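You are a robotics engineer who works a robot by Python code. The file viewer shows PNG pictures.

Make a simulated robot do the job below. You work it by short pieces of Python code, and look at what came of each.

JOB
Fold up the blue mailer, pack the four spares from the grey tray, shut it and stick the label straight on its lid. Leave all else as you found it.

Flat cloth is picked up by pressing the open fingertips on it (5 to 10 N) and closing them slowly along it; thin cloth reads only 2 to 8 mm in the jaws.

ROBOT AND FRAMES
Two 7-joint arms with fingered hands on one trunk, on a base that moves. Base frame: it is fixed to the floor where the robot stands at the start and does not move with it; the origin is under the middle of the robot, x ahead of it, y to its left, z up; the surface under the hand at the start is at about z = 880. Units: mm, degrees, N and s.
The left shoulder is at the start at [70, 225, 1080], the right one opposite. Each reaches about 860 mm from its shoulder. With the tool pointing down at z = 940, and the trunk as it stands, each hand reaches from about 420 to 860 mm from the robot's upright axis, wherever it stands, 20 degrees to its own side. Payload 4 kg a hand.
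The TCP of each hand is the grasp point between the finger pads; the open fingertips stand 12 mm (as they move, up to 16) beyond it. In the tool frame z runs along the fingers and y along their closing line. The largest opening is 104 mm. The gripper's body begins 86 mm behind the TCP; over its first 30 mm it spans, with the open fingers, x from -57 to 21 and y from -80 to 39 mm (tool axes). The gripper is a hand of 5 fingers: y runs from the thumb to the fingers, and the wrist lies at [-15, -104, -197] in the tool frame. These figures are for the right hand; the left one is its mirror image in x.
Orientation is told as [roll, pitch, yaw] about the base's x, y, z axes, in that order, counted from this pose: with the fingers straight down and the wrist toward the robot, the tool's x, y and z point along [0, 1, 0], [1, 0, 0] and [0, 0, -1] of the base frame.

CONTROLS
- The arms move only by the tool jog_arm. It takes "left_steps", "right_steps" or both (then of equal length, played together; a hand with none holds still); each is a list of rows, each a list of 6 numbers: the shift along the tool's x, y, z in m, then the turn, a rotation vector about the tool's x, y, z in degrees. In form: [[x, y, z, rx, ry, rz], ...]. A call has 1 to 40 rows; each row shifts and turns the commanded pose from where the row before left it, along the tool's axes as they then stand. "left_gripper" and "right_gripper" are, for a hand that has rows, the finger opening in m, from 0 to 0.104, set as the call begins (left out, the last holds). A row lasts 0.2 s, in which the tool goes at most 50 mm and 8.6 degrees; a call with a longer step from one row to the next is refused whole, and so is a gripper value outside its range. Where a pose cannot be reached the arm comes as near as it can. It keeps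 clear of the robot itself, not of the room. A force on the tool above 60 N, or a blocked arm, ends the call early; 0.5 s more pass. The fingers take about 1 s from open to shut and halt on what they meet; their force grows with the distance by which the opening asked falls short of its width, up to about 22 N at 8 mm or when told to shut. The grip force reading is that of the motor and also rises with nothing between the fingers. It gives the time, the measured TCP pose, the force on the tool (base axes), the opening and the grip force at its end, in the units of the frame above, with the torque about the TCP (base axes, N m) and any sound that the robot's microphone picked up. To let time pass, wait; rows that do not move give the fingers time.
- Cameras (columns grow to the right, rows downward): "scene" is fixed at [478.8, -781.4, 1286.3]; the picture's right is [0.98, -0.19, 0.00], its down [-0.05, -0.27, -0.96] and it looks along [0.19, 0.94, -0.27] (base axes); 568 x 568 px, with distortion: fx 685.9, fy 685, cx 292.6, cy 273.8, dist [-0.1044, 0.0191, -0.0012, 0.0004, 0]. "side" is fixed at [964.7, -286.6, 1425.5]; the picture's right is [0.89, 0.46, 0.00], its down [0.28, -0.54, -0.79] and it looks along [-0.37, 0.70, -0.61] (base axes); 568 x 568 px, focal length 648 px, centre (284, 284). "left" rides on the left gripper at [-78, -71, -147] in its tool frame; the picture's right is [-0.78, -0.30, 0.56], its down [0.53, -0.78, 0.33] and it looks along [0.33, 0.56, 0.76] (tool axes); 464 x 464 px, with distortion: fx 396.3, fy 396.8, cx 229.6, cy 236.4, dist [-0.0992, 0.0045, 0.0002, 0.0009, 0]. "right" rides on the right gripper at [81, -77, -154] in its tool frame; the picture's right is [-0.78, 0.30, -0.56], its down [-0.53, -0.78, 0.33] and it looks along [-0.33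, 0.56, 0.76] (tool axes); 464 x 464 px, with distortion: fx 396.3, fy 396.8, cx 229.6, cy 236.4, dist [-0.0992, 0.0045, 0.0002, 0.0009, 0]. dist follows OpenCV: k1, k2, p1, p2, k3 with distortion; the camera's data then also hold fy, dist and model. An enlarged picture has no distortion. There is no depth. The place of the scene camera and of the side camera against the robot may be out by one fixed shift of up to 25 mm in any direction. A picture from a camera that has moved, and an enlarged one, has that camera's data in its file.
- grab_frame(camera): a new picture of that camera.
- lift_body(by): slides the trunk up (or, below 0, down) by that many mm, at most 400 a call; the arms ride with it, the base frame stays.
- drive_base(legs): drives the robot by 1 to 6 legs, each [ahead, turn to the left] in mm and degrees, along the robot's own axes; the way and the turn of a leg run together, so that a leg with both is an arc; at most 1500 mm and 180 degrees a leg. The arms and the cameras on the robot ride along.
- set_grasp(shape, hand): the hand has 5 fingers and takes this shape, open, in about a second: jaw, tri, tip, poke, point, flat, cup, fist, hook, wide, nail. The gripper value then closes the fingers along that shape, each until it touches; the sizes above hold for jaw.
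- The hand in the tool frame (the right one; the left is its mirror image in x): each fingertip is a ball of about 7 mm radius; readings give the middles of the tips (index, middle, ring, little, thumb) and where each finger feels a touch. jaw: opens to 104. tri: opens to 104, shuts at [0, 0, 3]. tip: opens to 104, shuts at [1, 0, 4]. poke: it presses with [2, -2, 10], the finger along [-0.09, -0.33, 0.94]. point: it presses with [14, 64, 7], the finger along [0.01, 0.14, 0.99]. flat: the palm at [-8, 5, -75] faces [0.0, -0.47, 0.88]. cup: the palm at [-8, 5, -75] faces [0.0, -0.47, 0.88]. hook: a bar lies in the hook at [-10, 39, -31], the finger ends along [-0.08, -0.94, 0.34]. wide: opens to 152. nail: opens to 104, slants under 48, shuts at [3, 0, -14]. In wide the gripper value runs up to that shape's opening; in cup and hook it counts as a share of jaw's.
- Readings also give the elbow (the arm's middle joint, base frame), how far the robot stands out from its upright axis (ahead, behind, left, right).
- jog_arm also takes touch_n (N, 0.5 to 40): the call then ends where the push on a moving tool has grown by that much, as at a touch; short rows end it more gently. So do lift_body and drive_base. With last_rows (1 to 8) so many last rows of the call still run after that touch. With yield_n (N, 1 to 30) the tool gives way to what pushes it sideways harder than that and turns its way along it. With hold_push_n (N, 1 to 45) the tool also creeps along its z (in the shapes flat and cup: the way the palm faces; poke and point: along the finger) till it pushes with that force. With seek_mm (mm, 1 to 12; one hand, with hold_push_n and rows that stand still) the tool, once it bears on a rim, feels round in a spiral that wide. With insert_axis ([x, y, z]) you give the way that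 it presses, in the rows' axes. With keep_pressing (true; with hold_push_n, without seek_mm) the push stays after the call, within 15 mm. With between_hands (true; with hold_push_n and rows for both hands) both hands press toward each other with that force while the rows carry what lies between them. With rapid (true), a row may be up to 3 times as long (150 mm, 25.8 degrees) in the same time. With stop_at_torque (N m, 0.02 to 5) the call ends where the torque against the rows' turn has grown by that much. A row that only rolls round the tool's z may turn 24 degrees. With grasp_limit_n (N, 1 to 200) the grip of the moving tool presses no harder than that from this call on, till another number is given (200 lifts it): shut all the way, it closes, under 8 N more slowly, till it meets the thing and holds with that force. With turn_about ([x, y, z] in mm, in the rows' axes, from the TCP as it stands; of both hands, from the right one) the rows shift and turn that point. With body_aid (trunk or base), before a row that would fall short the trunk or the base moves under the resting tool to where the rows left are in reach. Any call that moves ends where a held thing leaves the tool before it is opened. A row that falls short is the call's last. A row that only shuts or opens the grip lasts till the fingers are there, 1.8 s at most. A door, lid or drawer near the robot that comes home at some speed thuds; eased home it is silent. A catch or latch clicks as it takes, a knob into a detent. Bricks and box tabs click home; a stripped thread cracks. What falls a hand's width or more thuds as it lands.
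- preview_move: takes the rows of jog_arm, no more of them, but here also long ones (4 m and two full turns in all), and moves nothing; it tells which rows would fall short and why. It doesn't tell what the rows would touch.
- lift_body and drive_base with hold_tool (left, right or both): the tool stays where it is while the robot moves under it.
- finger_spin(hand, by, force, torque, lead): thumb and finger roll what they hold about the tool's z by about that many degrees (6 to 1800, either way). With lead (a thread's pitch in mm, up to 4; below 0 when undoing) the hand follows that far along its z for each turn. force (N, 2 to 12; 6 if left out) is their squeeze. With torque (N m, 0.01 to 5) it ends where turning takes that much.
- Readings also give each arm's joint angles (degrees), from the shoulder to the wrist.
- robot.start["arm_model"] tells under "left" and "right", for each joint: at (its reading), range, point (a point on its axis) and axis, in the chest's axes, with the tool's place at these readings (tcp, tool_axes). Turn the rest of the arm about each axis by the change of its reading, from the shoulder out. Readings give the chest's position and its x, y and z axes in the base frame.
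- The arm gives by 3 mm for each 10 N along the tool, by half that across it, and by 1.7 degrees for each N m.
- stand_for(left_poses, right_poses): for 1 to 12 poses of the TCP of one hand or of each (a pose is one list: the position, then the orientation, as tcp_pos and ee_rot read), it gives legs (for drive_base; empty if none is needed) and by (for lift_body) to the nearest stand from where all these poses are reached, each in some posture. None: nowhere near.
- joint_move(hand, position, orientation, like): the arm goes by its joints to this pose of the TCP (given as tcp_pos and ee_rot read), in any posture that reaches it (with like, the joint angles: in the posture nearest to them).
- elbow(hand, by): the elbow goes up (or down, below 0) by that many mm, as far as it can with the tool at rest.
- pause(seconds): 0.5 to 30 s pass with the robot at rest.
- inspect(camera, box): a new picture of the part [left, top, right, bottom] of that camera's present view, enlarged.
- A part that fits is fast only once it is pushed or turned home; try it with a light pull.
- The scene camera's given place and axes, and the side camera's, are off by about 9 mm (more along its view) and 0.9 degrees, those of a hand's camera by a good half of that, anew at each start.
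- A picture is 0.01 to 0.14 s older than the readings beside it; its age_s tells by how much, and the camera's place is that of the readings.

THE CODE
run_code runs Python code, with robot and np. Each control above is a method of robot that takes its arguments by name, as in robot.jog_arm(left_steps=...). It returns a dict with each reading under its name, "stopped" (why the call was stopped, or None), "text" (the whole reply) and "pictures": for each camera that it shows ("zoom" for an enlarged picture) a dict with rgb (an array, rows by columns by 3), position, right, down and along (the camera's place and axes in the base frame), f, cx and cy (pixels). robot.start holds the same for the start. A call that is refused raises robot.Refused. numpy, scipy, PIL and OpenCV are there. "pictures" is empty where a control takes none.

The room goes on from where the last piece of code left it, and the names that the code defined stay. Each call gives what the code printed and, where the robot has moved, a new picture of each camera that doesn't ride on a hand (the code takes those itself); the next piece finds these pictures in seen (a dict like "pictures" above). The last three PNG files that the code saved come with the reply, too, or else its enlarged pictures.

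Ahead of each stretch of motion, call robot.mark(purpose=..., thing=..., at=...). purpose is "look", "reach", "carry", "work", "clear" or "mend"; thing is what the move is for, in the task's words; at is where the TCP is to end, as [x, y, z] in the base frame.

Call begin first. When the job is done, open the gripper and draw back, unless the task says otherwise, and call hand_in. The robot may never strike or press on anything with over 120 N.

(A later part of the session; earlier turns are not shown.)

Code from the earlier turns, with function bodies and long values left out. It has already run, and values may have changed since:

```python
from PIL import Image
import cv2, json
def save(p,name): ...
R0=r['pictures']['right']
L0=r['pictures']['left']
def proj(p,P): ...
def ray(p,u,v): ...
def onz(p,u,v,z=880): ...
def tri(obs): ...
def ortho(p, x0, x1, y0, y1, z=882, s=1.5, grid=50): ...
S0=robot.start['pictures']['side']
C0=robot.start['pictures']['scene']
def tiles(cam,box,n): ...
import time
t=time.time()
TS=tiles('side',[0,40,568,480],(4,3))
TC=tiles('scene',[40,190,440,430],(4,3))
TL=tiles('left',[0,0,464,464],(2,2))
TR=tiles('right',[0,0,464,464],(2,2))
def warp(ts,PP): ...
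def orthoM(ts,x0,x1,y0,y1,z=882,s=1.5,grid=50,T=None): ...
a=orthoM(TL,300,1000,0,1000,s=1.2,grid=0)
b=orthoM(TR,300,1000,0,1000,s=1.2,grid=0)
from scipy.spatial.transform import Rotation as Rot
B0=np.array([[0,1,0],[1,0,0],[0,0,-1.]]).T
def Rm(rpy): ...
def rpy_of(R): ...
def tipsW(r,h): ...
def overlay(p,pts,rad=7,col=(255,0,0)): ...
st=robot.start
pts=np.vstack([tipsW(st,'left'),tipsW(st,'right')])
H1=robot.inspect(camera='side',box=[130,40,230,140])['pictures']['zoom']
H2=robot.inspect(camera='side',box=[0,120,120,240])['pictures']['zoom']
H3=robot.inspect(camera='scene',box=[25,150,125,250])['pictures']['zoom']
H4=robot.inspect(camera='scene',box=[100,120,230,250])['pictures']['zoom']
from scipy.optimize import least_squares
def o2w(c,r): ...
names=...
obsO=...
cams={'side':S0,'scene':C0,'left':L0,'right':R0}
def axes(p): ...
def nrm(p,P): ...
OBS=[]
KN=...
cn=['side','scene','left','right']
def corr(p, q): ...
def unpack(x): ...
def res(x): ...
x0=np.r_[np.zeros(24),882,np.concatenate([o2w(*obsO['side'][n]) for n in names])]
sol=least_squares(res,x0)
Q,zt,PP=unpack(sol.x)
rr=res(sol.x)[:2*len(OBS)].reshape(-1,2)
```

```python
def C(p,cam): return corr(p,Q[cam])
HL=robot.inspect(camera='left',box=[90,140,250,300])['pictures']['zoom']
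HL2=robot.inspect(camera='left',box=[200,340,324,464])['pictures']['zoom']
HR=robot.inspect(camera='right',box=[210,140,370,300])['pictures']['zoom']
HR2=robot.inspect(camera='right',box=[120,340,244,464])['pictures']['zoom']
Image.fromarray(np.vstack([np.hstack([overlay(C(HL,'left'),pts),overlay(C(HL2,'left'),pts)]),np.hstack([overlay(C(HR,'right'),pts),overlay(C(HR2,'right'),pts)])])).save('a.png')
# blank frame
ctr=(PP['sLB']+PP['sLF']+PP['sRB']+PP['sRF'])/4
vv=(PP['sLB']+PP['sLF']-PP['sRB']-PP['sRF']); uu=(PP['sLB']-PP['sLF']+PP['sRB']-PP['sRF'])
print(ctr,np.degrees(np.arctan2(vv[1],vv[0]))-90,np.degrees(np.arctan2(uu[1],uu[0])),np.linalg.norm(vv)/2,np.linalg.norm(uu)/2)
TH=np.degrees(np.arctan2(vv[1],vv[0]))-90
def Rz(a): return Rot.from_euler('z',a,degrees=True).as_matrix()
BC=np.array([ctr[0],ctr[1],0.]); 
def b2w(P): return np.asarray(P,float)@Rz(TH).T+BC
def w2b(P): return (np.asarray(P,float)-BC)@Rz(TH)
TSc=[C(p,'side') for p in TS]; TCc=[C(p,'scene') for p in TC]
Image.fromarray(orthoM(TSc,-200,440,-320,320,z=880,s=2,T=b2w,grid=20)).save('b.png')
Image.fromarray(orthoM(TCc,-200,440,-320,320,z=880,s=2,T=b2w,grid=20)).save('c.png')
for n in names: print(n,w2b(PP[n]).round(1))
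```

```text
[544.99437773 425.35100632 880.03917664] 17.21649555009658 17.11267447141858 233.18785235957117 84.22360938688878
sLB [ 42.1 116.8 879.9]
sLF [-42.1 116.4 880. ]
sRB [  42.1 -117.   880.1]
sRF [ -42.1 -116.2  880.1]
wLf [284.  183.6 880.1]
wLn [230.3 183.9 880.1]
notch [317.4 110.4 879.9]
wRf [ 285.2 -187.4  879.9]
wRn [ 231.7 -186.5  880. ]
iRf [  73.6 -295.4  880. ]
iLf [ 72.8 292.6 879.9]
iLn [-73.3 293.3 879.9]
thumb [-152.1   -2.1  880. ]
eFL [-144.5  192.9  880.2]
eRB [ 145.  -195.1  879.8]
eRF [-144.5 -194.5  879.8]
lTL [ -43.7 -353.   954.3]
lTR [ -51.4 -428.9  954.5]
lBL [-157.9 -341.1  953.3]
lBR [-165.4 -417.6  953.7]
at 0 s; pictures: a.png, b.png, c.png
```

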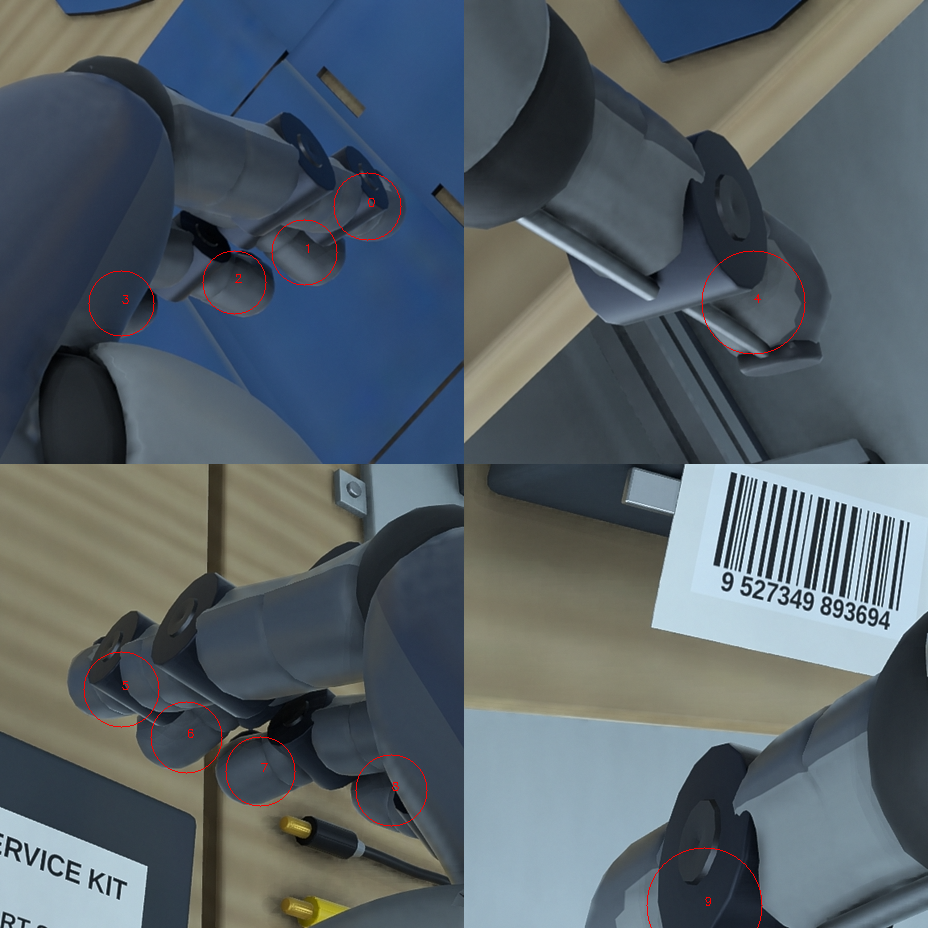

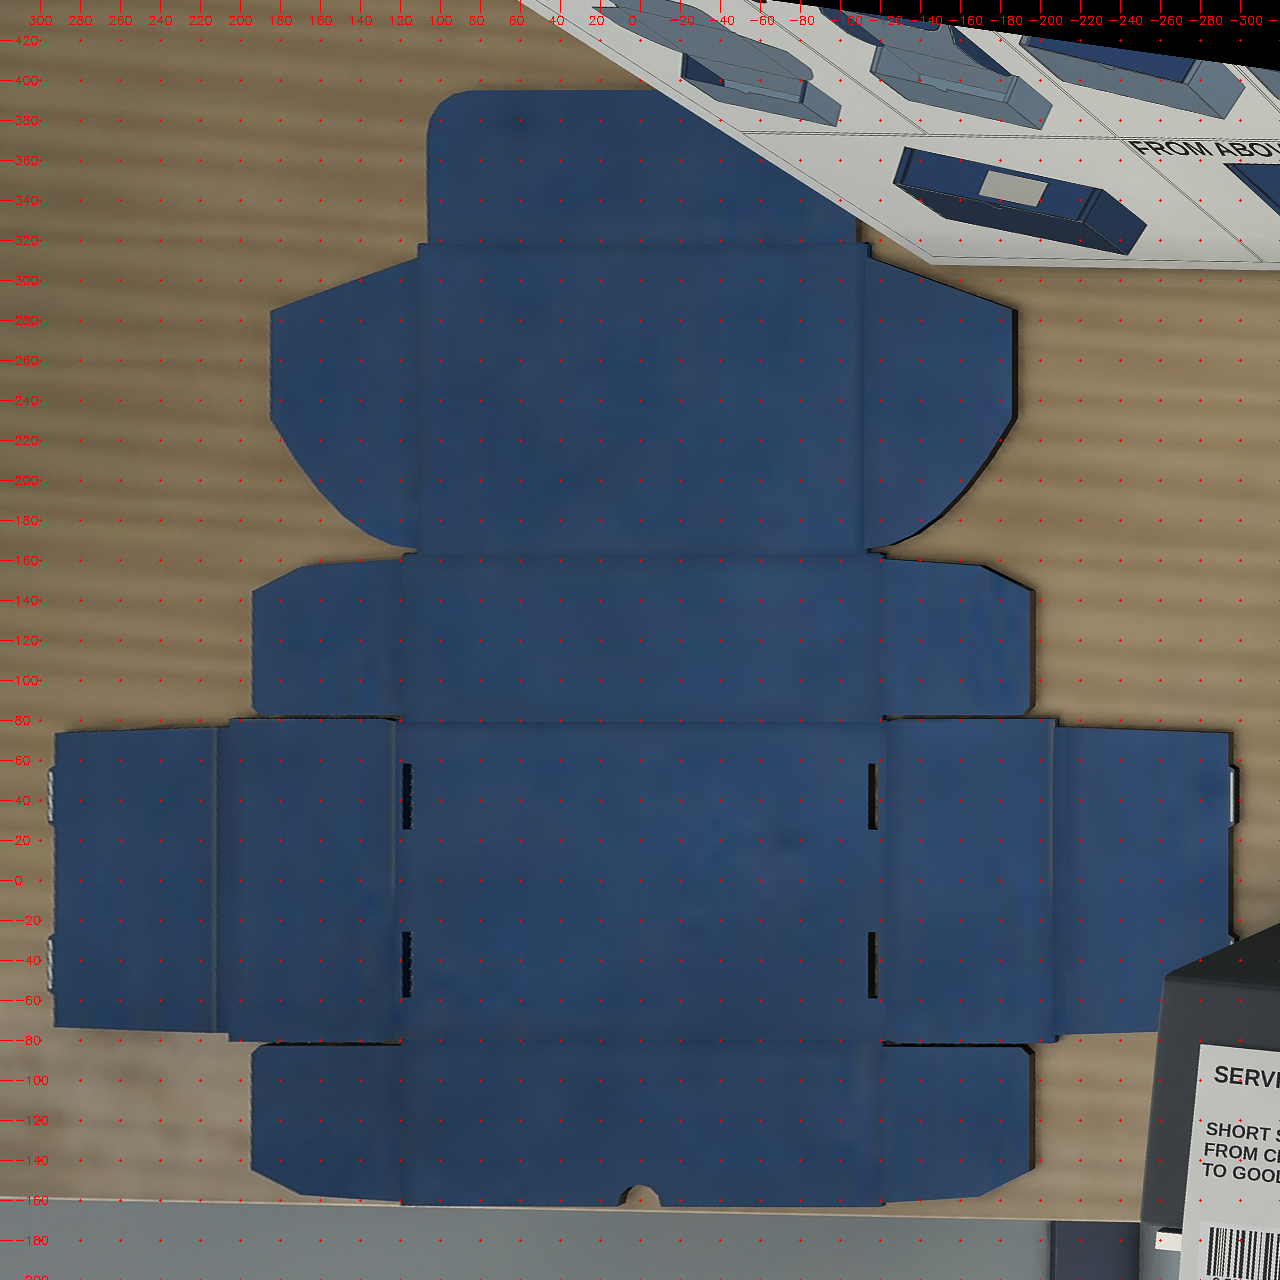

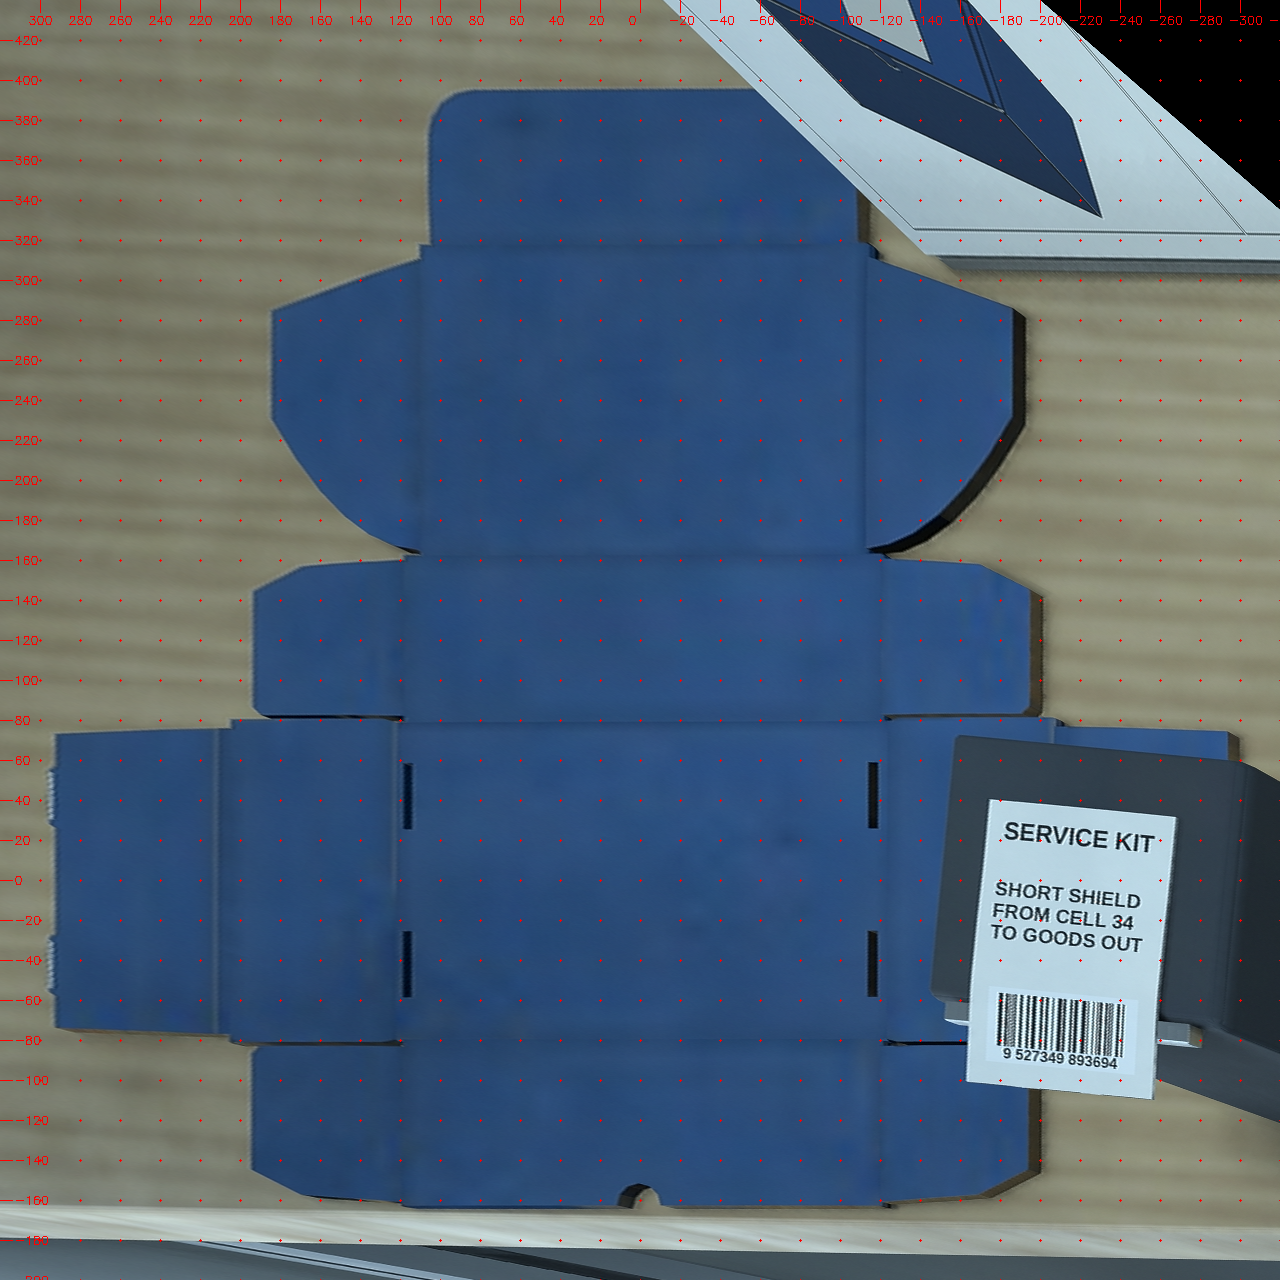

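```python
def zoomat(cam,P,half=47):
    p=C(seen[cam] if cam in seen else cams[cam],cam) if cam in('side','scene') else None
    uv=proj(p,P); lim=568
    l=int(np.clip(uv[0]-half,0,lim-2*half)); t=int(np.clip(uv[1]-half,0,lim-2*half))
    return C(robot.inspect(camera=cam,box=[l,t,l+2*half,t+2*half])['pictures']['zoom'],cam)
try: seen
except NameError: seen={}
a=zoomat('scene',b2w([230,-186,880]),40); b=zoomat('scene',b2w([-130,-180,880]),40)
c=zoomat('side',b2w([40,-290,880]),40); d=zoomat('side',b2w([-150,-150,880]),40)
Image.fromarray(np.vstack([np.hstack([a['rgb'],b['rgb']]),np.hstack([c['rgb'],d['rgb']])])).save('a.png')
TRs=C(robot.inspect(camera='side',box=[270,20,480,180])['pictures']['zoom'],'side')
TRs1=C(robot.inspect(camera='side',box=[280,50,385,155])['pictures']['zoom'],'side')
TRs2=C(robot.inspect(camera='side',box=[370,50,475,155])['pictures']['zoom'],'side')
TRc1=C(robot.inspect(camera='scene',box=[80,185,180,285])['pictures']['zoom'],'scene')
TRc2=C(robot.inspect(camera='scene',box=[160,185,260,285])['pictures']['zoom'],'scene')
Image.fromarray(np.vstack([np.hstack([TRs1['rgb'],TRs2['rgb']]),np.hstack([TRc1['rgb'],TRc2['rgb']])])).save('b.png')
a=robot.inspect(camera='scene',box=[385,240,475,330])['pictures']['zoom']; b=robot.inspect(camera='scene',box=[435,262,525,352])['pictures']['zoom']
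c=robot.inspect(camera='right',box=[180,0,300,120])['pictures']['zoom']; d=robot.inspect(camera='side',box=[0,300,190,490])['pictures']['zoom']
Image.fromarray(np.vstack([np.hstack([a['rgb'],b['rgb']]),np.hstack([cv2.resize(c['rgb'],(568,568)),d['rgb']])])).save('c.png')
```

```text
at 0 s; pictures: a.png, b.png, c.png
```

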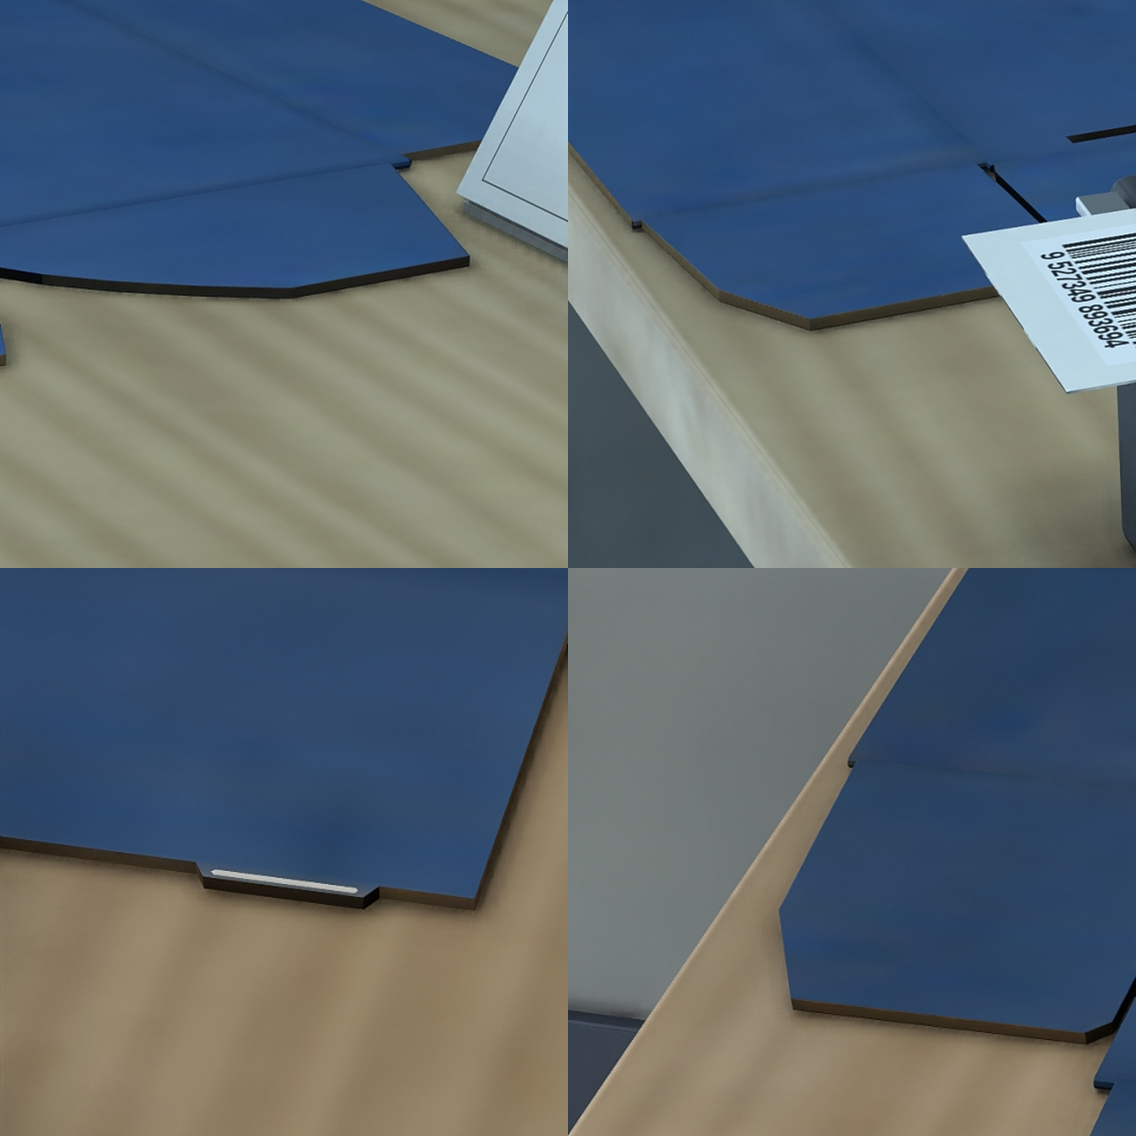

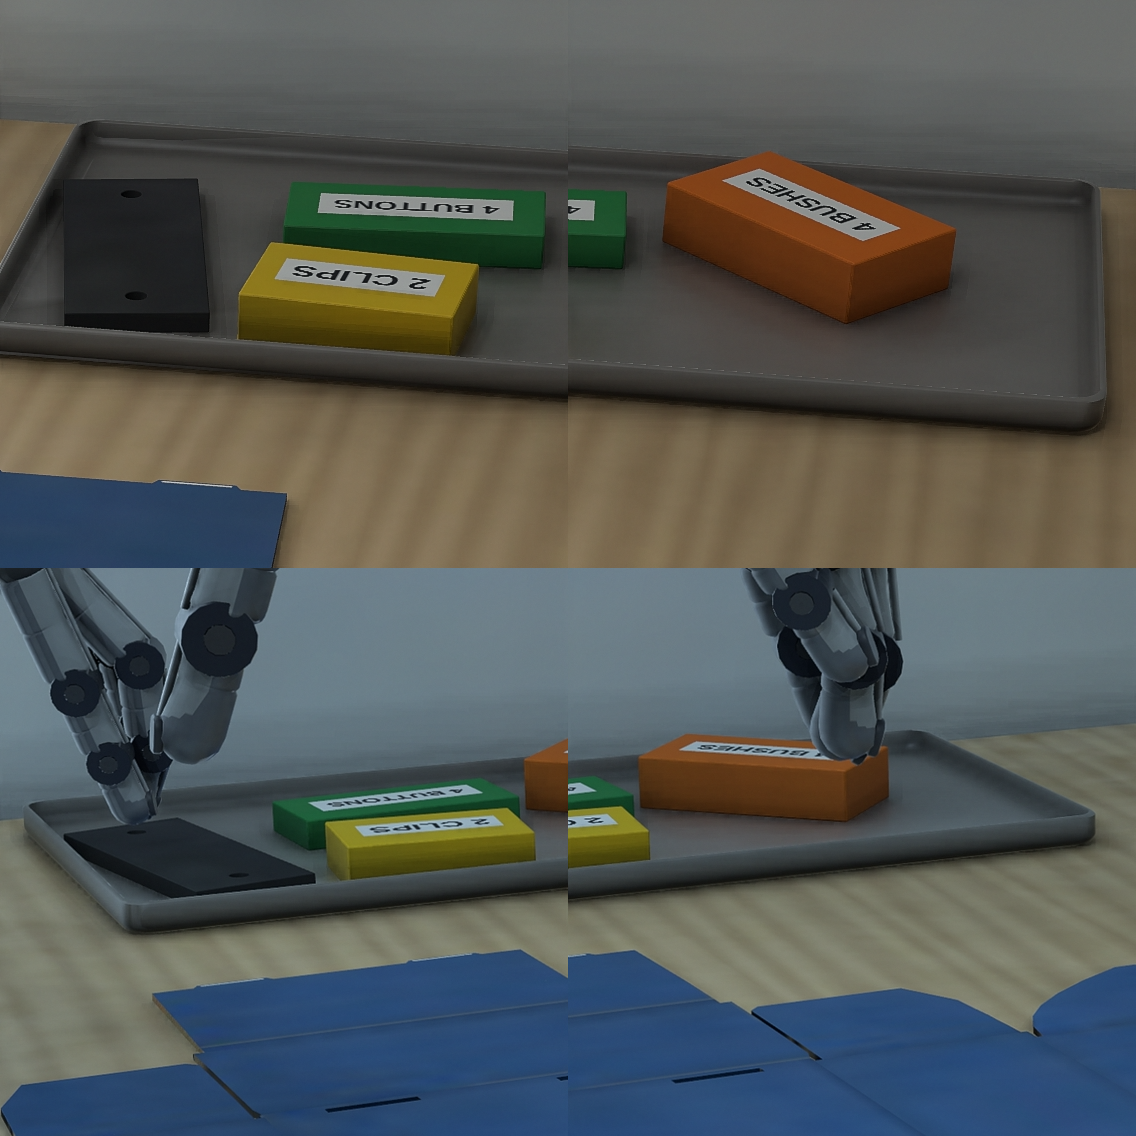

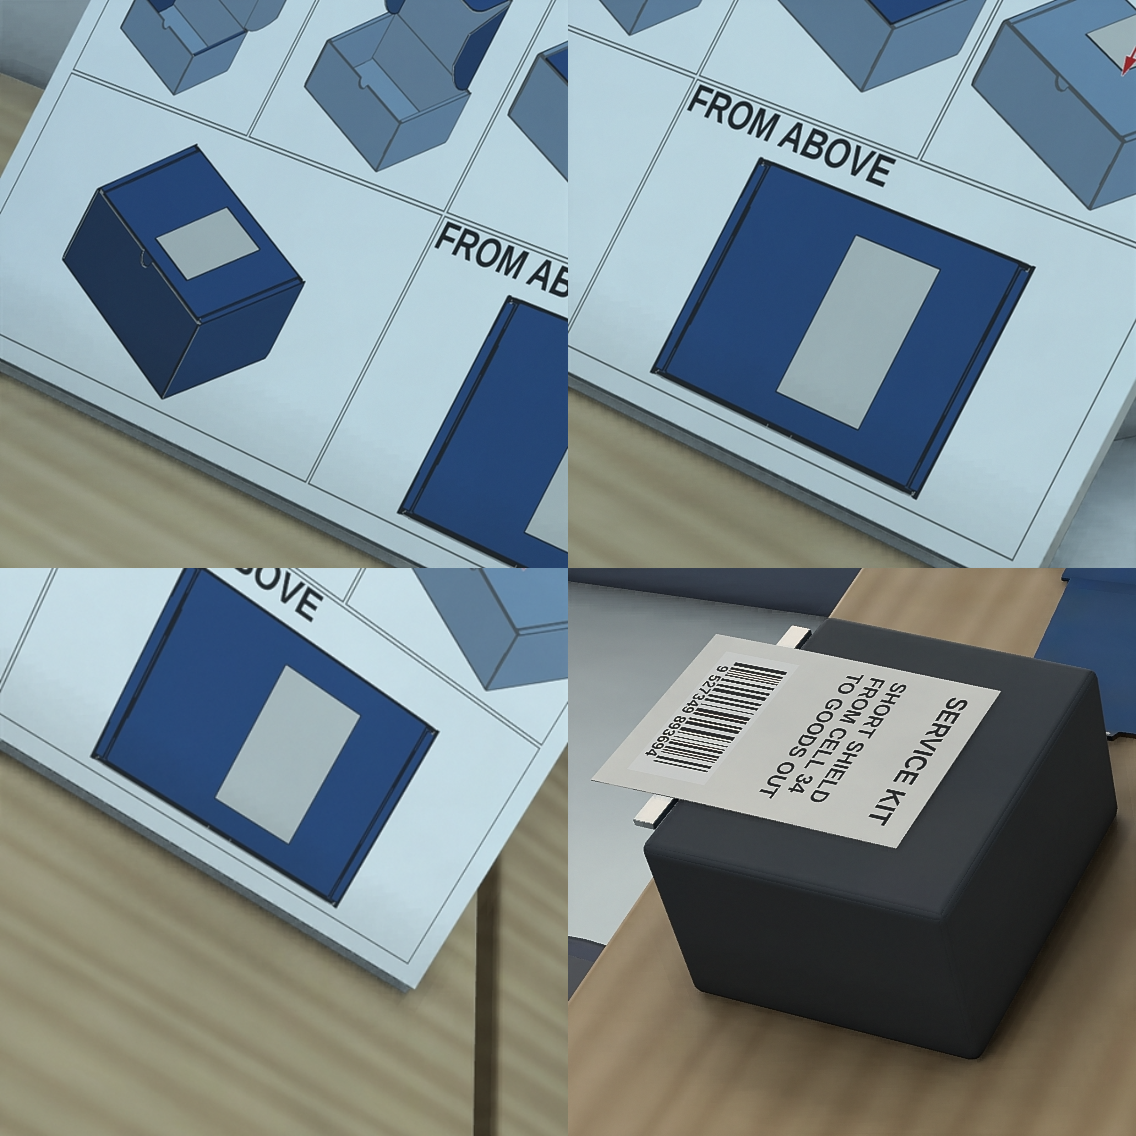

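```python
S0c=C(S0,'side'); C0c=C(C0,'scene')
Image.fromarray(orthoM(TSc,-260,520,-520,700,z=877,s=1.0,T=b2w,grid=50)).save('a.png')
Image.fromarray(orthoM(TCc,-260,520,-520,700,z=877,s=1.0,T=b2w,grid=50)).save('b.png')
AM=robot.start['arm_model']
def fk(h,q):
    m=AM[h]; R=np.eye(3); t=np.zeros(3); P=[];A=[]
    for i in range(7):
        p=np.array(m['point'][i]); a=np.array(m['axis'][i]); a=a/np.linalg.norm(a)
        P.append(R@p+t); A.append(R@a)
        th=np.radians(q[i]-m['at'][i]); K=np.array([[0,-a[2],a[1]],[a[2],0,-a[0]],[-a[1],a[0],0]])
        Ri=np.eye(3)+np.sin(th)*K+(1-np.cos(th))*K@K
        t=R@(p-Ri@p)+t; R=R@Ri
    return R@np.array(m['tcp'])+t, R@np.array(m['tool_axes']).T, np.array(P), np.array(A)
def ik(h,p,R,q0,it=60,center=0.0):
    rg=np.array(AM[h]['range']); q=np.array(q0,float); mid=rg.mean(1); hw=(rg[:,1]-rg[:,0])/2
    for k in range(it):
        pc,Rc,P,A=fk(h,q)
        e=np.r_[p-pc,200*Rot.from_matrix(R@Rc.T).as_rotvec()]
        J=np.vstack([np.cross(A,pc-P).T,200*A.T])
        free=np.ones(7)
        for rep in range(2):
            Jf=J*free; Ji=Jf.T@np.linalg.inv(Jf@Jf.T+25*np.eye(6))
            dq=np.degrees(Ji@e)
            if center and k<it-8:
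                g=-((q-mid)/hw)**7*center*free; dq+=g-Ji@(Jf@g)
            at=((q<=rg[:,0]+1e-6)&(dq<0))|((q>=rg[:,1]-1e-6)&(dq>0))
            if not at.any(): break
            free[at]=0
        m=np.abs(dq).max()
        if m>15: dq*=15/m
        q=np.clip(q+dq,rg[:,0],rg[:,1])
        if m<0.02: break
    pc,Rc,P,A=fk(h,q)
    err=np.linalg.norm(p-pc)+200*np.linalg.norm(Rot.from_matrix(R@Rc.T).as_rotvec())
    return q,err,np.minimum(q-rg[:,0],rg[:,1]-q).min(),P
for h in ('left','right'):
    p,R,P,A=fk(h,AM[h]['at']); print(p,P[3],P[5],np.linalg.norm(P[3]-P[1]),np.linalg.norm(P[5]-P[3]), R.T@A[6])
print(w2b([0.8,0.4,0]))
```

```text
[338.9 507.3 -80.1] [  50.3  526.7 -133.1] [234.4 522.3 117.1] 330.6514781457963 310.6641434089232 [-4.99998435e-07 -6.01838406e-01 -7.98617920e-01]
[498.3 100.   22.7] [ 366.8 -215.2  144.9] [394.  85. 220.] 330.5262924488761 310.6443142888664 [-3.92091794e-05  6.01886653e-01  7.98582156e-01]
[-645.5890633 -244.837987     0.       ]
at 0 s; pictures: a.png, b.png
```

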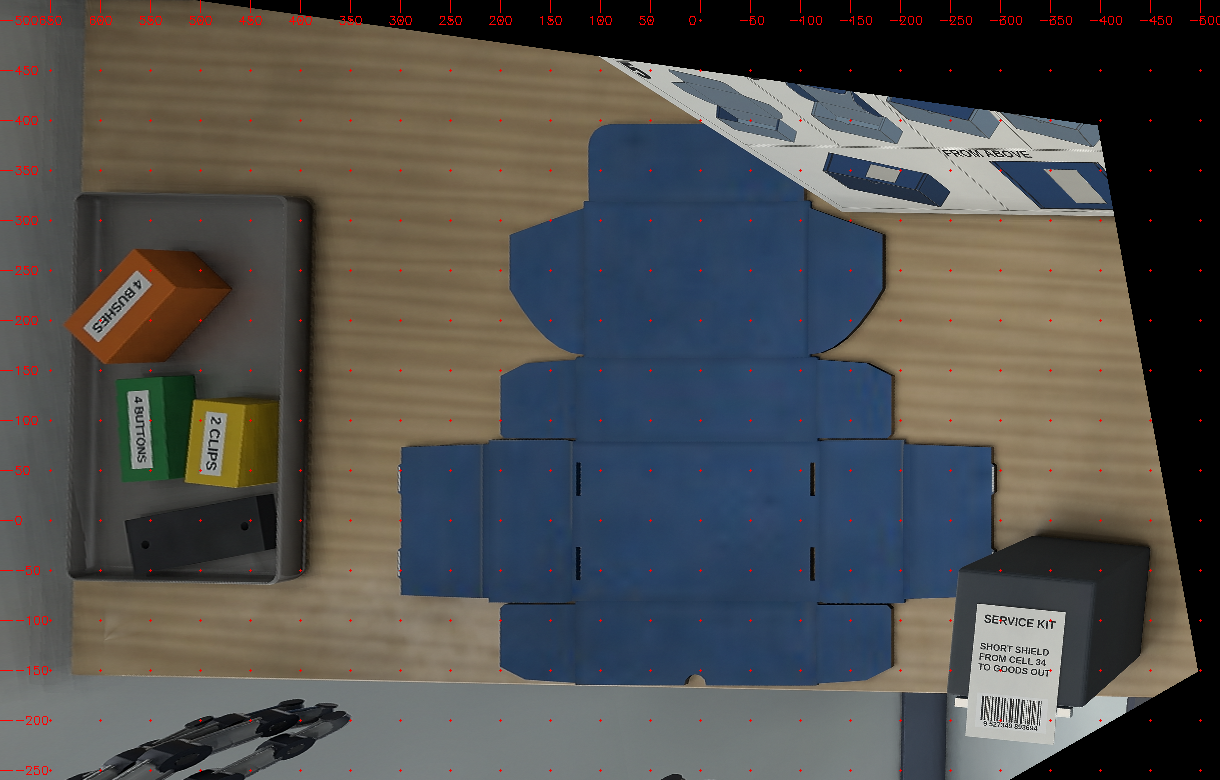

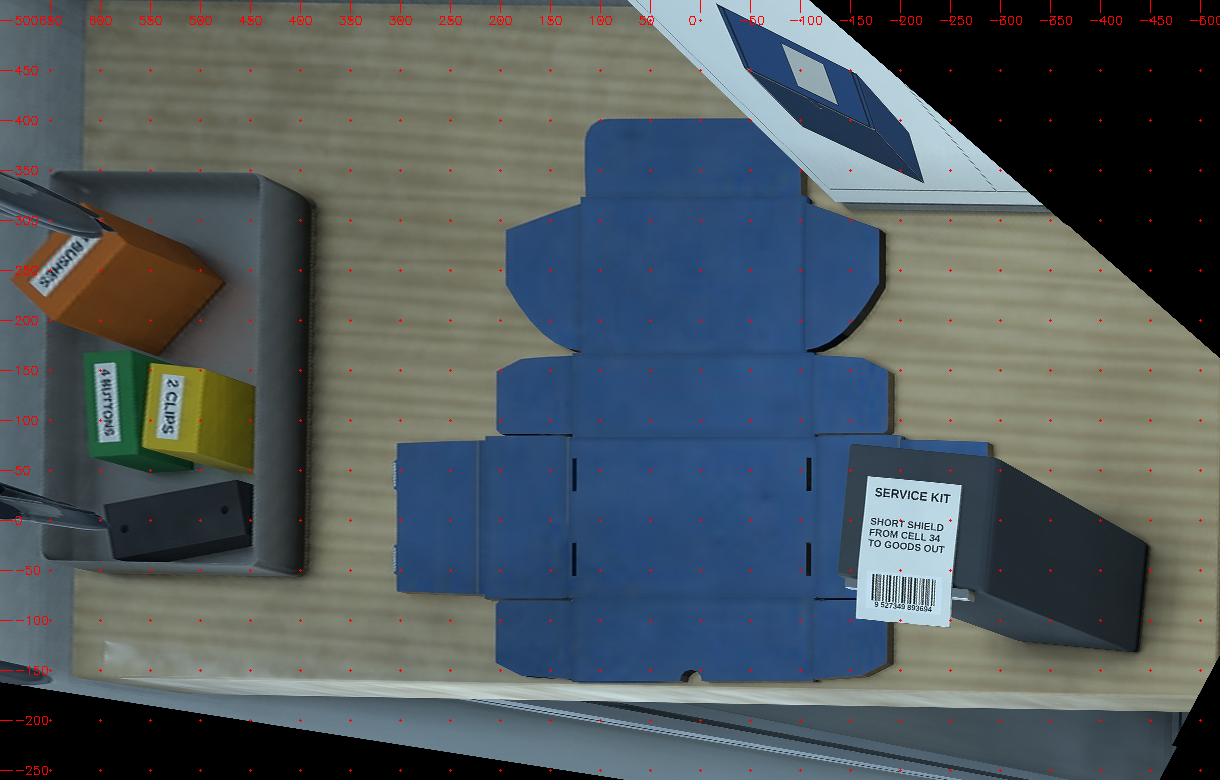

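```python
def Rx(a): return Rot.from_euler('x',a,degrees=True).as_matrix()
def Ry(a): return Rot.from_euler('y',a,degrees=True).as_matrix()
def unit(v): v=np.asarray(v,float); return v/np.linalg.norm(v)
Ff=unit([0,.41,.91]); Fd=unit([0,.91,-.41])
def Rfd(f,d):
    f=unit(f); d=np.asarray(d,float); d=unit(d-f*(d@f))
    return np.array([np.cross(d,f),d,f]).T@np.array([[1,0,0],Fd,Ff])
ZT=877.
rng=np.random.default_rng(0)
def sols(h,p,R,n=25):
    rg=np.array(AM[h]['range']); out=[]
    for i in range(n):
        q,e,m,P=ik(h,p,R,rng.uniform(rg[:,0],rg[:,1])*0.8+0.2*rg.mean(1),center=6)
        if e<2 and not any(np.abs(q-o[0]).max()<20 for o in out): out.append((q,m,P[3]))
    return sorted(out,key=lambda o:-o[1])
def follow(h,poses,q0,center=4):
    q=np.array(q0,float); out=[]
    for p,R in poses:
        q,e,m,P=ik(h,p,R,q,it=25,center=center); out.append((q,e,m,P[3]))
    return out
def backpose(th,s=10,r=65,v=100):
    R=Ry(-th)@Rfd([0,-np.cos(np.radians(s)),-np.sin(np.radians(s))],[0,0,-1])
    tip=np.array([80,0,2])+Ry(-th)@np.array([r,v,-10])
    return tip-R@np.array([-6,58,3]),R
np.set_printoptions(precision=1,suppress=True,linewidth=200)
for D in (480,520,560):
  for Hc in (1080,1180):
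    off=np.array([D,0,ZT-Hc])
    path=[backpose(th,10-min(th,40)/40*15) for th in range(10,131,15)]
    path=[(p+off,R) for p,R in path]
    print('D',D,'Hc',Hc)
    for q,m,el in sols('left',*path[0],n=12)[:4]:
        o=follow('left',path,q)
        print('  ',q.round(),'->',o[-1][0].round(),'err',round(max(x[1] for x in o),1),'marg',round(min(x[2] for x in o)),'elb',(o[0][3]-off).round(),(o[-1][3]-off).round())
```

```text
D 480 Hc 1080
   [ 57.  41. -51.  71. -50.  70. -87.] -> [  10.    0.   11.   91.  -80.   99. -172.] err 239.9 marg 0 elb [-188.  431.   71.] [-336.  231. -119.]
   [  90.   45. -111.   71.   -4.   58. -113.] -> [   9.    1.   11.   91.  -80.   98. -172.] err 238.4 marg 0 elb [-167.  448.  185.] [-337.  236. -119.]
   [ 63.  44. -63.  71. 139. -66.  89.] -> [ 23.  24.  -4.  87. 117. -81. -22.] err 0.0 marg 30 elb [-186.  437.   83.] [-274.  357.  -68.]
   [ 43.  22. -11.  71. -84.  91. -78.] -> [  22.  -10.   28.   94.  -95.  115. -172.] err 145.8 marg 0 elb [-187.  357.   -2.] [-269.  179.  -93.]
D 480 Hc 1180
   [  61.   40.  -77.   61.  -30.   63. -109.] -> [  -1.   -8.   21.   84.  -92.  106. -172.] err 358.4 marg 0 elb [-177.  424.  179.] [-397.  188.  -25.]
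   [ 45.  33. -40.  61. -60.  75. -97.] -> [   0.  -11.   23.   82.  -93.  110. -172.] err 369.1 marg 0 elb [-196.  392.  115.] [-392.  170.  -22.]
   [ 39.  22. -17.  61. -82.  86. -93.] -> [   4.  -19.   29.   81.  -98.  115. -172.] err 367.3 marg 0 elb [-201.  350.   79.] [-369.  129.  -11.]
   [ 39.  21. -13.  61.  95. -88.  87.] -> [ 20.  18.  -1.  73. 112. -88. -37.] err 0.0 marg 27 elb [-201.  341.   75.] [-284.  327.   15.]
D 520 Hc 1080
   [ 55.  28. -31.  57. 111. -83.  94.] -> [ 30.  20.  -3.  76. 113. -85. -24.] err 0.0 marg 30 elb [-197.  369.   46.] [-277.  338.  -55.]
   [ 55.  28. -31.  57. -69.  83. -86.] -> [  16.   -3.   14.   82.  -84.  103. -172.] err 266.4 marg 0 elb [-197.  371.   49.] [-340.  210. -108.]
   [ 51.  18. -10.  57.  91. -94.  96.] -> [ 30.  19.  -1.  76. 111. -86. -23.] err 0.0 marg 23 elb [-194.  331.   23.] [-276.  329.  -57.]
   [  99.   31. -138.   57. -155.  -67.   54.] -> [  88.   47. -124.   76. -148.  -66.  -80.] err 0.0 marg 9 elb [-163.  385.  235.] [-213.  455.  185.]
D 520 Hc 1180
   [  67.   32.  -85.   44.  -22.   70. -114.] -> [  11.  -12.   29.   78. -102.  112. -172.] err 332.3 marg 0 elb [-182.  383.  192.] [-372.  165.  -13.]
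   [  52.   24.  -37.   44.  -66.   81. -102.] -> [  11.  -11.   28.   79. -103.  111. -172.] err 317.4 marg 0 elb [-199.  352.  129.] [-368.  170.  -13.]
   [  48.   16.  -10.   44.  -91.   91. -100.] -> [  13.  -10.   28.   82. -104.  109. -172.] err 279.8 marg 0 elb [-200.  316.  106.] [-358.  179.  -11.]
   [ 48.  12.  -0.  44.  80. -95.  80.] -> [ 28.  16.  -2.  61. 110. -90. -40.] err 0.0 marg 21 elb [-199.  298.  101.] [-282.  315.   33.]
D 560 Hc 1080
   [  79.   28.  -88.   37.  -20.   76. -106.] -> [  17.    6.    7.   73.  -80.   93. -172.] err 303.1 marg 0 elb [-196.  364.  144.] [-373.  259. -104.]
   [ 68.  25. -52.  36. -53.  82. -98.] -> [  19.    1.   11.   73.  -84.   98. -172.] err 297.6 marg 0 elb [-201.  351.  103.] [-362.  234. -102.]
   [ 68.  25. -50.  37. 126. -83.  82.] -> [ 38.  20.  -8.  64. 115. -85. -29.] err 0.0 marg 30 elb [-202.  346.   97.] [-282.  336.  -28.]
   [ 63.  19. -26.  37. 103. -90.  86.] -> [ 38.  18.  -5.  64. 112. -87. -28.] err 0.0 marg 26 elb [-201.  325.   78.] [-280.  327.  -31.]
D 560 Hc 1180
at 0 s; pictures: none, as the robot has not moved
```

```python
def test(h,p,R,D,Hc,q0):
    off=np.array([D,0,ZT-Hc]); q,e,m,P=ik(h,np.array(p)+off,R,q0,it=80,center=5)
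    return q.round(),round(e,1),round(m),(P[3]-off).round()
qL=[55,28,-31,57,111,-83,94]; qR=[60,30,-50,80,-110,90,-60]
for D,Hc in ((540,1080),(540,1160)):
    print(D,Hc)
    for yaw in (0,25,50,80):
        print(' hold R',yaw,test('right',[-30,-10,15],Rm([0,0,yaw]),D,Hc,qR))
    for yaw in (0,-25,-50,-80):
        print(' hold L',yaw,test('left',[-30,10,15],Rm([0,0,yaw]),D,Hc,[60,30,-50,80,110,-90,60]))
    for yaw in (0,-30,-60):
        R=Rz(yaw)@Rfd([np.cos(.5),0,-np.sin(.5)],[0,0,1])
        print(' front L',yaw,test('left',np.array([-145,70,-20])-R@[-6,58,3],R,D,Hc,[0,30,0,100,100,-60,0]))
print(sols('right',np.array([510,-10,-188.]),Rm([0,0,25])))
```

```text
540 1080
 hold R 0 (array([ 100.,   22.,  -99.,  112., -121.,   83.,  -86.]), np.float64(0.0), 32, array([-161., -332.,  252.]))
 hold R 25 (array([  90.,   30.,  -88.,  113., -122.,   73., -117.]), np.float64(0.0), 31, array([-174., -373.,  202.]))
 hold R 50 (array([  89.,   34.,  -87.,  109., -107.,   59., -151.]), np.float64(0.0), 21, array([-186., -393.,  199.]))
 hold R 80 (array([ 115.,   39., -117.,  108.,  -89.,   36., -172.]), np.float64(142.9), 0, array([-222., -418.,  306.]))
 hold L 0 (array([ 94.,  23., -93., 112.,  56., -88.,  91.]), np.float64(0.0), 27, array([-159.,  334.,  224.]))
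 hold L -25 (array([ 81.,  29., -78., 113.,  55., -80.,  58.]), np.float64(0.0), 31, array([-175.,  369.,  162.]))
 hold L -50 (array([ 73.,  31., -67., 109.,  65., -73.,  24.]), np.float64(0.0), 35, array([-189.,  379.,  124.]))
 hold L -80 (array([ 70.,  28., -61.,  98.,  85., -75., -17.]), np.float64(0.0), 40, array([-186.,  365.,  107.]))
 front L 0 (array([-34.,   4., -44., 144., -64., -50.,  39.]), np.float64(14.8), 0, array([-641.,  235.,  -80.]))
 front L -30 (array([ -9.,  59., -43., 144., -37., -34.,  72.]), np.float64(40.6), 0, array([-483.,  500.,   20.]))
 front L -60 (array([-15.,  33.,   2., 135.,  80., -54., -42.]), np.float64(0.0), 9, array([-522.,  403.,  -71.]))
540 1160
 hold R 0 (array([  90.,   21., -103.,  111., -132.,   80.,  -83.]), np.float64(0.0), 32, array([-156., -327.,  280.]))
 hold R 25 (array([  82.,   30.,  -93.,  112., -133.,   68., -114.]), np.float64(0.0), 31, array([-177., -372.,  238.]))
 hold R 50 (array([  85.,   33.,  -97.,  108., -116.,   49., -147.]), np.float64(0.0), 25, array([-185., -391.,  257.]))
 hold R 80 (array([ 118.,   38., -131.,  106.,  -97.,   25., -172.]), np.float64(214.7), 0, array([-224., -414.,  397.]))
 hold L 0 (array([ 79.,  23., -91., 111.,  42., -88.,  89.]), np.float64(0.0), 27, array([-164.,  334.,  224.]))
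 hold L -25 (array([ 69.,  29., -79., 112.,  42., -76.,  57.]), np.float64(0.0), 32, array([-191.,  368.,  178.]))
 hold L -50 (array([ 62.,  31., -69., 108.,  56., -67.,  21.]), np.float64(0.0), 36, array([-208.,  379.,  153.]))
 hold L -80 (array([ 60.,  28., -62.,  97.,  78., -70., -22.]), np.float64(0.0), 45, array([-206.,  364.,  142.]))
 front L 0 (array([-45.,  -5., -29., 134., -63., -26.,  41.]), np.float64(0.0), 10, array([-691.,  187.,   40.]))
 front L -30 (array([-36.,  18., -12., 138.,  27., -26., -21.]), np.float64(0.0), 6, array([-641.,  323.,   18.]))
 front L -60 (array([-20.,  26.,  -1., 125.,  84., -52., -61.]), np.float64(0.0), 19, array([-550.,  371.,   -2.]))
[(array([ 96.8,  29.8, -96. , 113.3,  60.9, -67.5,  66.2]), np.float64(30.703333467250232), array([ 364.2, -372. ,   33.2])), (array([ 78.5,  28.6, -75.3, 113.3,  53.2, -81.8,  56.6]), np.float64(30.701786268728895), array([ 363.9, -366.1,  -54.8])), (array([ 114.5,   25.3, -116.1,  113.3, -113.2,   51.9, -105. ]), np.float64(30.672772381414035), array([ 352. , -349.8,  119. ])), (array([  94.7,   30. ,  -93.6,  113.3, -119.9,   69.2, -114.8]), np.float64(30.67159805446525), array([ 364.8, -372.8,   22.8])), (array([  73.7,   27.3,  -69.9,  113.3, -129.3,   85.4, -126.2]), np.float64(29.58307765268411), array([ 361.6, -359.8,  -78. ])), (array([  52.7,   14.6,  -45.2,  113.3,   34.5, -102.3,   35.6]), np.float64(12.747112965012718), array([ 335.4, -294.9, -184.3]))]
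at 0 s; pictures: none, as the robot has not moved
```

```python
THT=TH-1.07; TO=b2w([-165,0,0])
def t2w(P): return np.asarray(P,float)@Rz(THT).T+TO
def w2t(P): return (np.asarray(P,float)-TO)@Rz(THT)
def simlegs(legs,p,h):
    p=np.array(p[:2],float)
    for L,a in legs:
        c=L*(np.sinc(a/360)); p=p+c*np.array([np.cos(np.radians(h+a/2)),np.sin(np.radians(h+a/2))]); h+=a
    return p,h
p0=w2t([0.8,0.4,0]); h0=-0.1-THT
from scipy.optimize import fsolve
def mk(x): return [[-110,-42],[x[0],0],[-210,42-h0],[x[1],0]]
x=fsolve(lambda x: simlegs(mk(x),p0,h0)[0]-np.array([-517,0]),[-100,250]); legs=[[round(float(a),1),round(float(b),1)] for a,b in mk(x)]
print(p0,h0,legs)
robot.mark(purpose='reach',thing='blue mailer',at=t2w([-17,100,1102]).tolist())
r=robot.drive_base(legs=legs); print(r['text']); last=r
```

```text
[-475.9 -253.8    0. ] -16.246495550096583 [[-110.0, -42.0], [-106.8, 0.0], [-210.0, 58.2], [276.4, 0.0]]
clock: 7.8
left_tcp_pos: [80.5, 812.0, 1000.3]
left_ee_rot: [-0.1, 0.0, 16.1]
left_contact_force: [-0.5, 0.1, -0.4]
left_torque: [0.01, 0.0, 0.0]
left_gripper_width: 103.7
left_grip_force: 0.1
left_shape: jaw
left_fingertips: [[-6.6, 57.9, 2.7], [11.3, 58.7, 4.0], [27.8, 60.4, 0.6], [42.6, 56.7, -18.6], [-0.4, -59.5, 2.1]]
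left_joint angles: [-12.1, 62.9, 63.1, 119.0, 79.4, -107.4, 4.6]
left_elbow: [-202.0, 751.6, 943.5]
right_tcp_pos: [346.8, 465.6, 1103.1]
right_ee_rot: [-0.1, 0.0, 16.0]
right_contact_force: [0.1, 1.0, -0.2]
right_torque: [0.0, -0.02, -0.03]
right_gripper_width: 104.0
right_grip_force: 0.1
right_shape: jaw
right_fingertips: [[5.4, 57.6, 3.3], [-11.3, 58.1, 4.0], [-27.2, 59.3, 0.4], [-42.3, 57.2, -18.9], [-0.1, -59.0, 1.8]]
right_joint angles: [115.4, 1.7, -79.5, 84.8, -102.6, 98.9, -98.9]
right_elbow: [307.3, 128.2, 1226.2]
trunk travel left (down, up): [-575.0, 365.0]
robot x, y, heading: [-105.3, 228.9, 16.0]
stands out: [574.0, 270.0, 593.0, 308.0]
chest position: [-104.6, 231.6, 1079.6]
chest axes: [[0.9609, 0.2768, 0.0004], [-0.2768, 0.9609, -0.0002], [-0.0005, 0.0001, 1.0]]
at 8 s; pictures: scene, side
```

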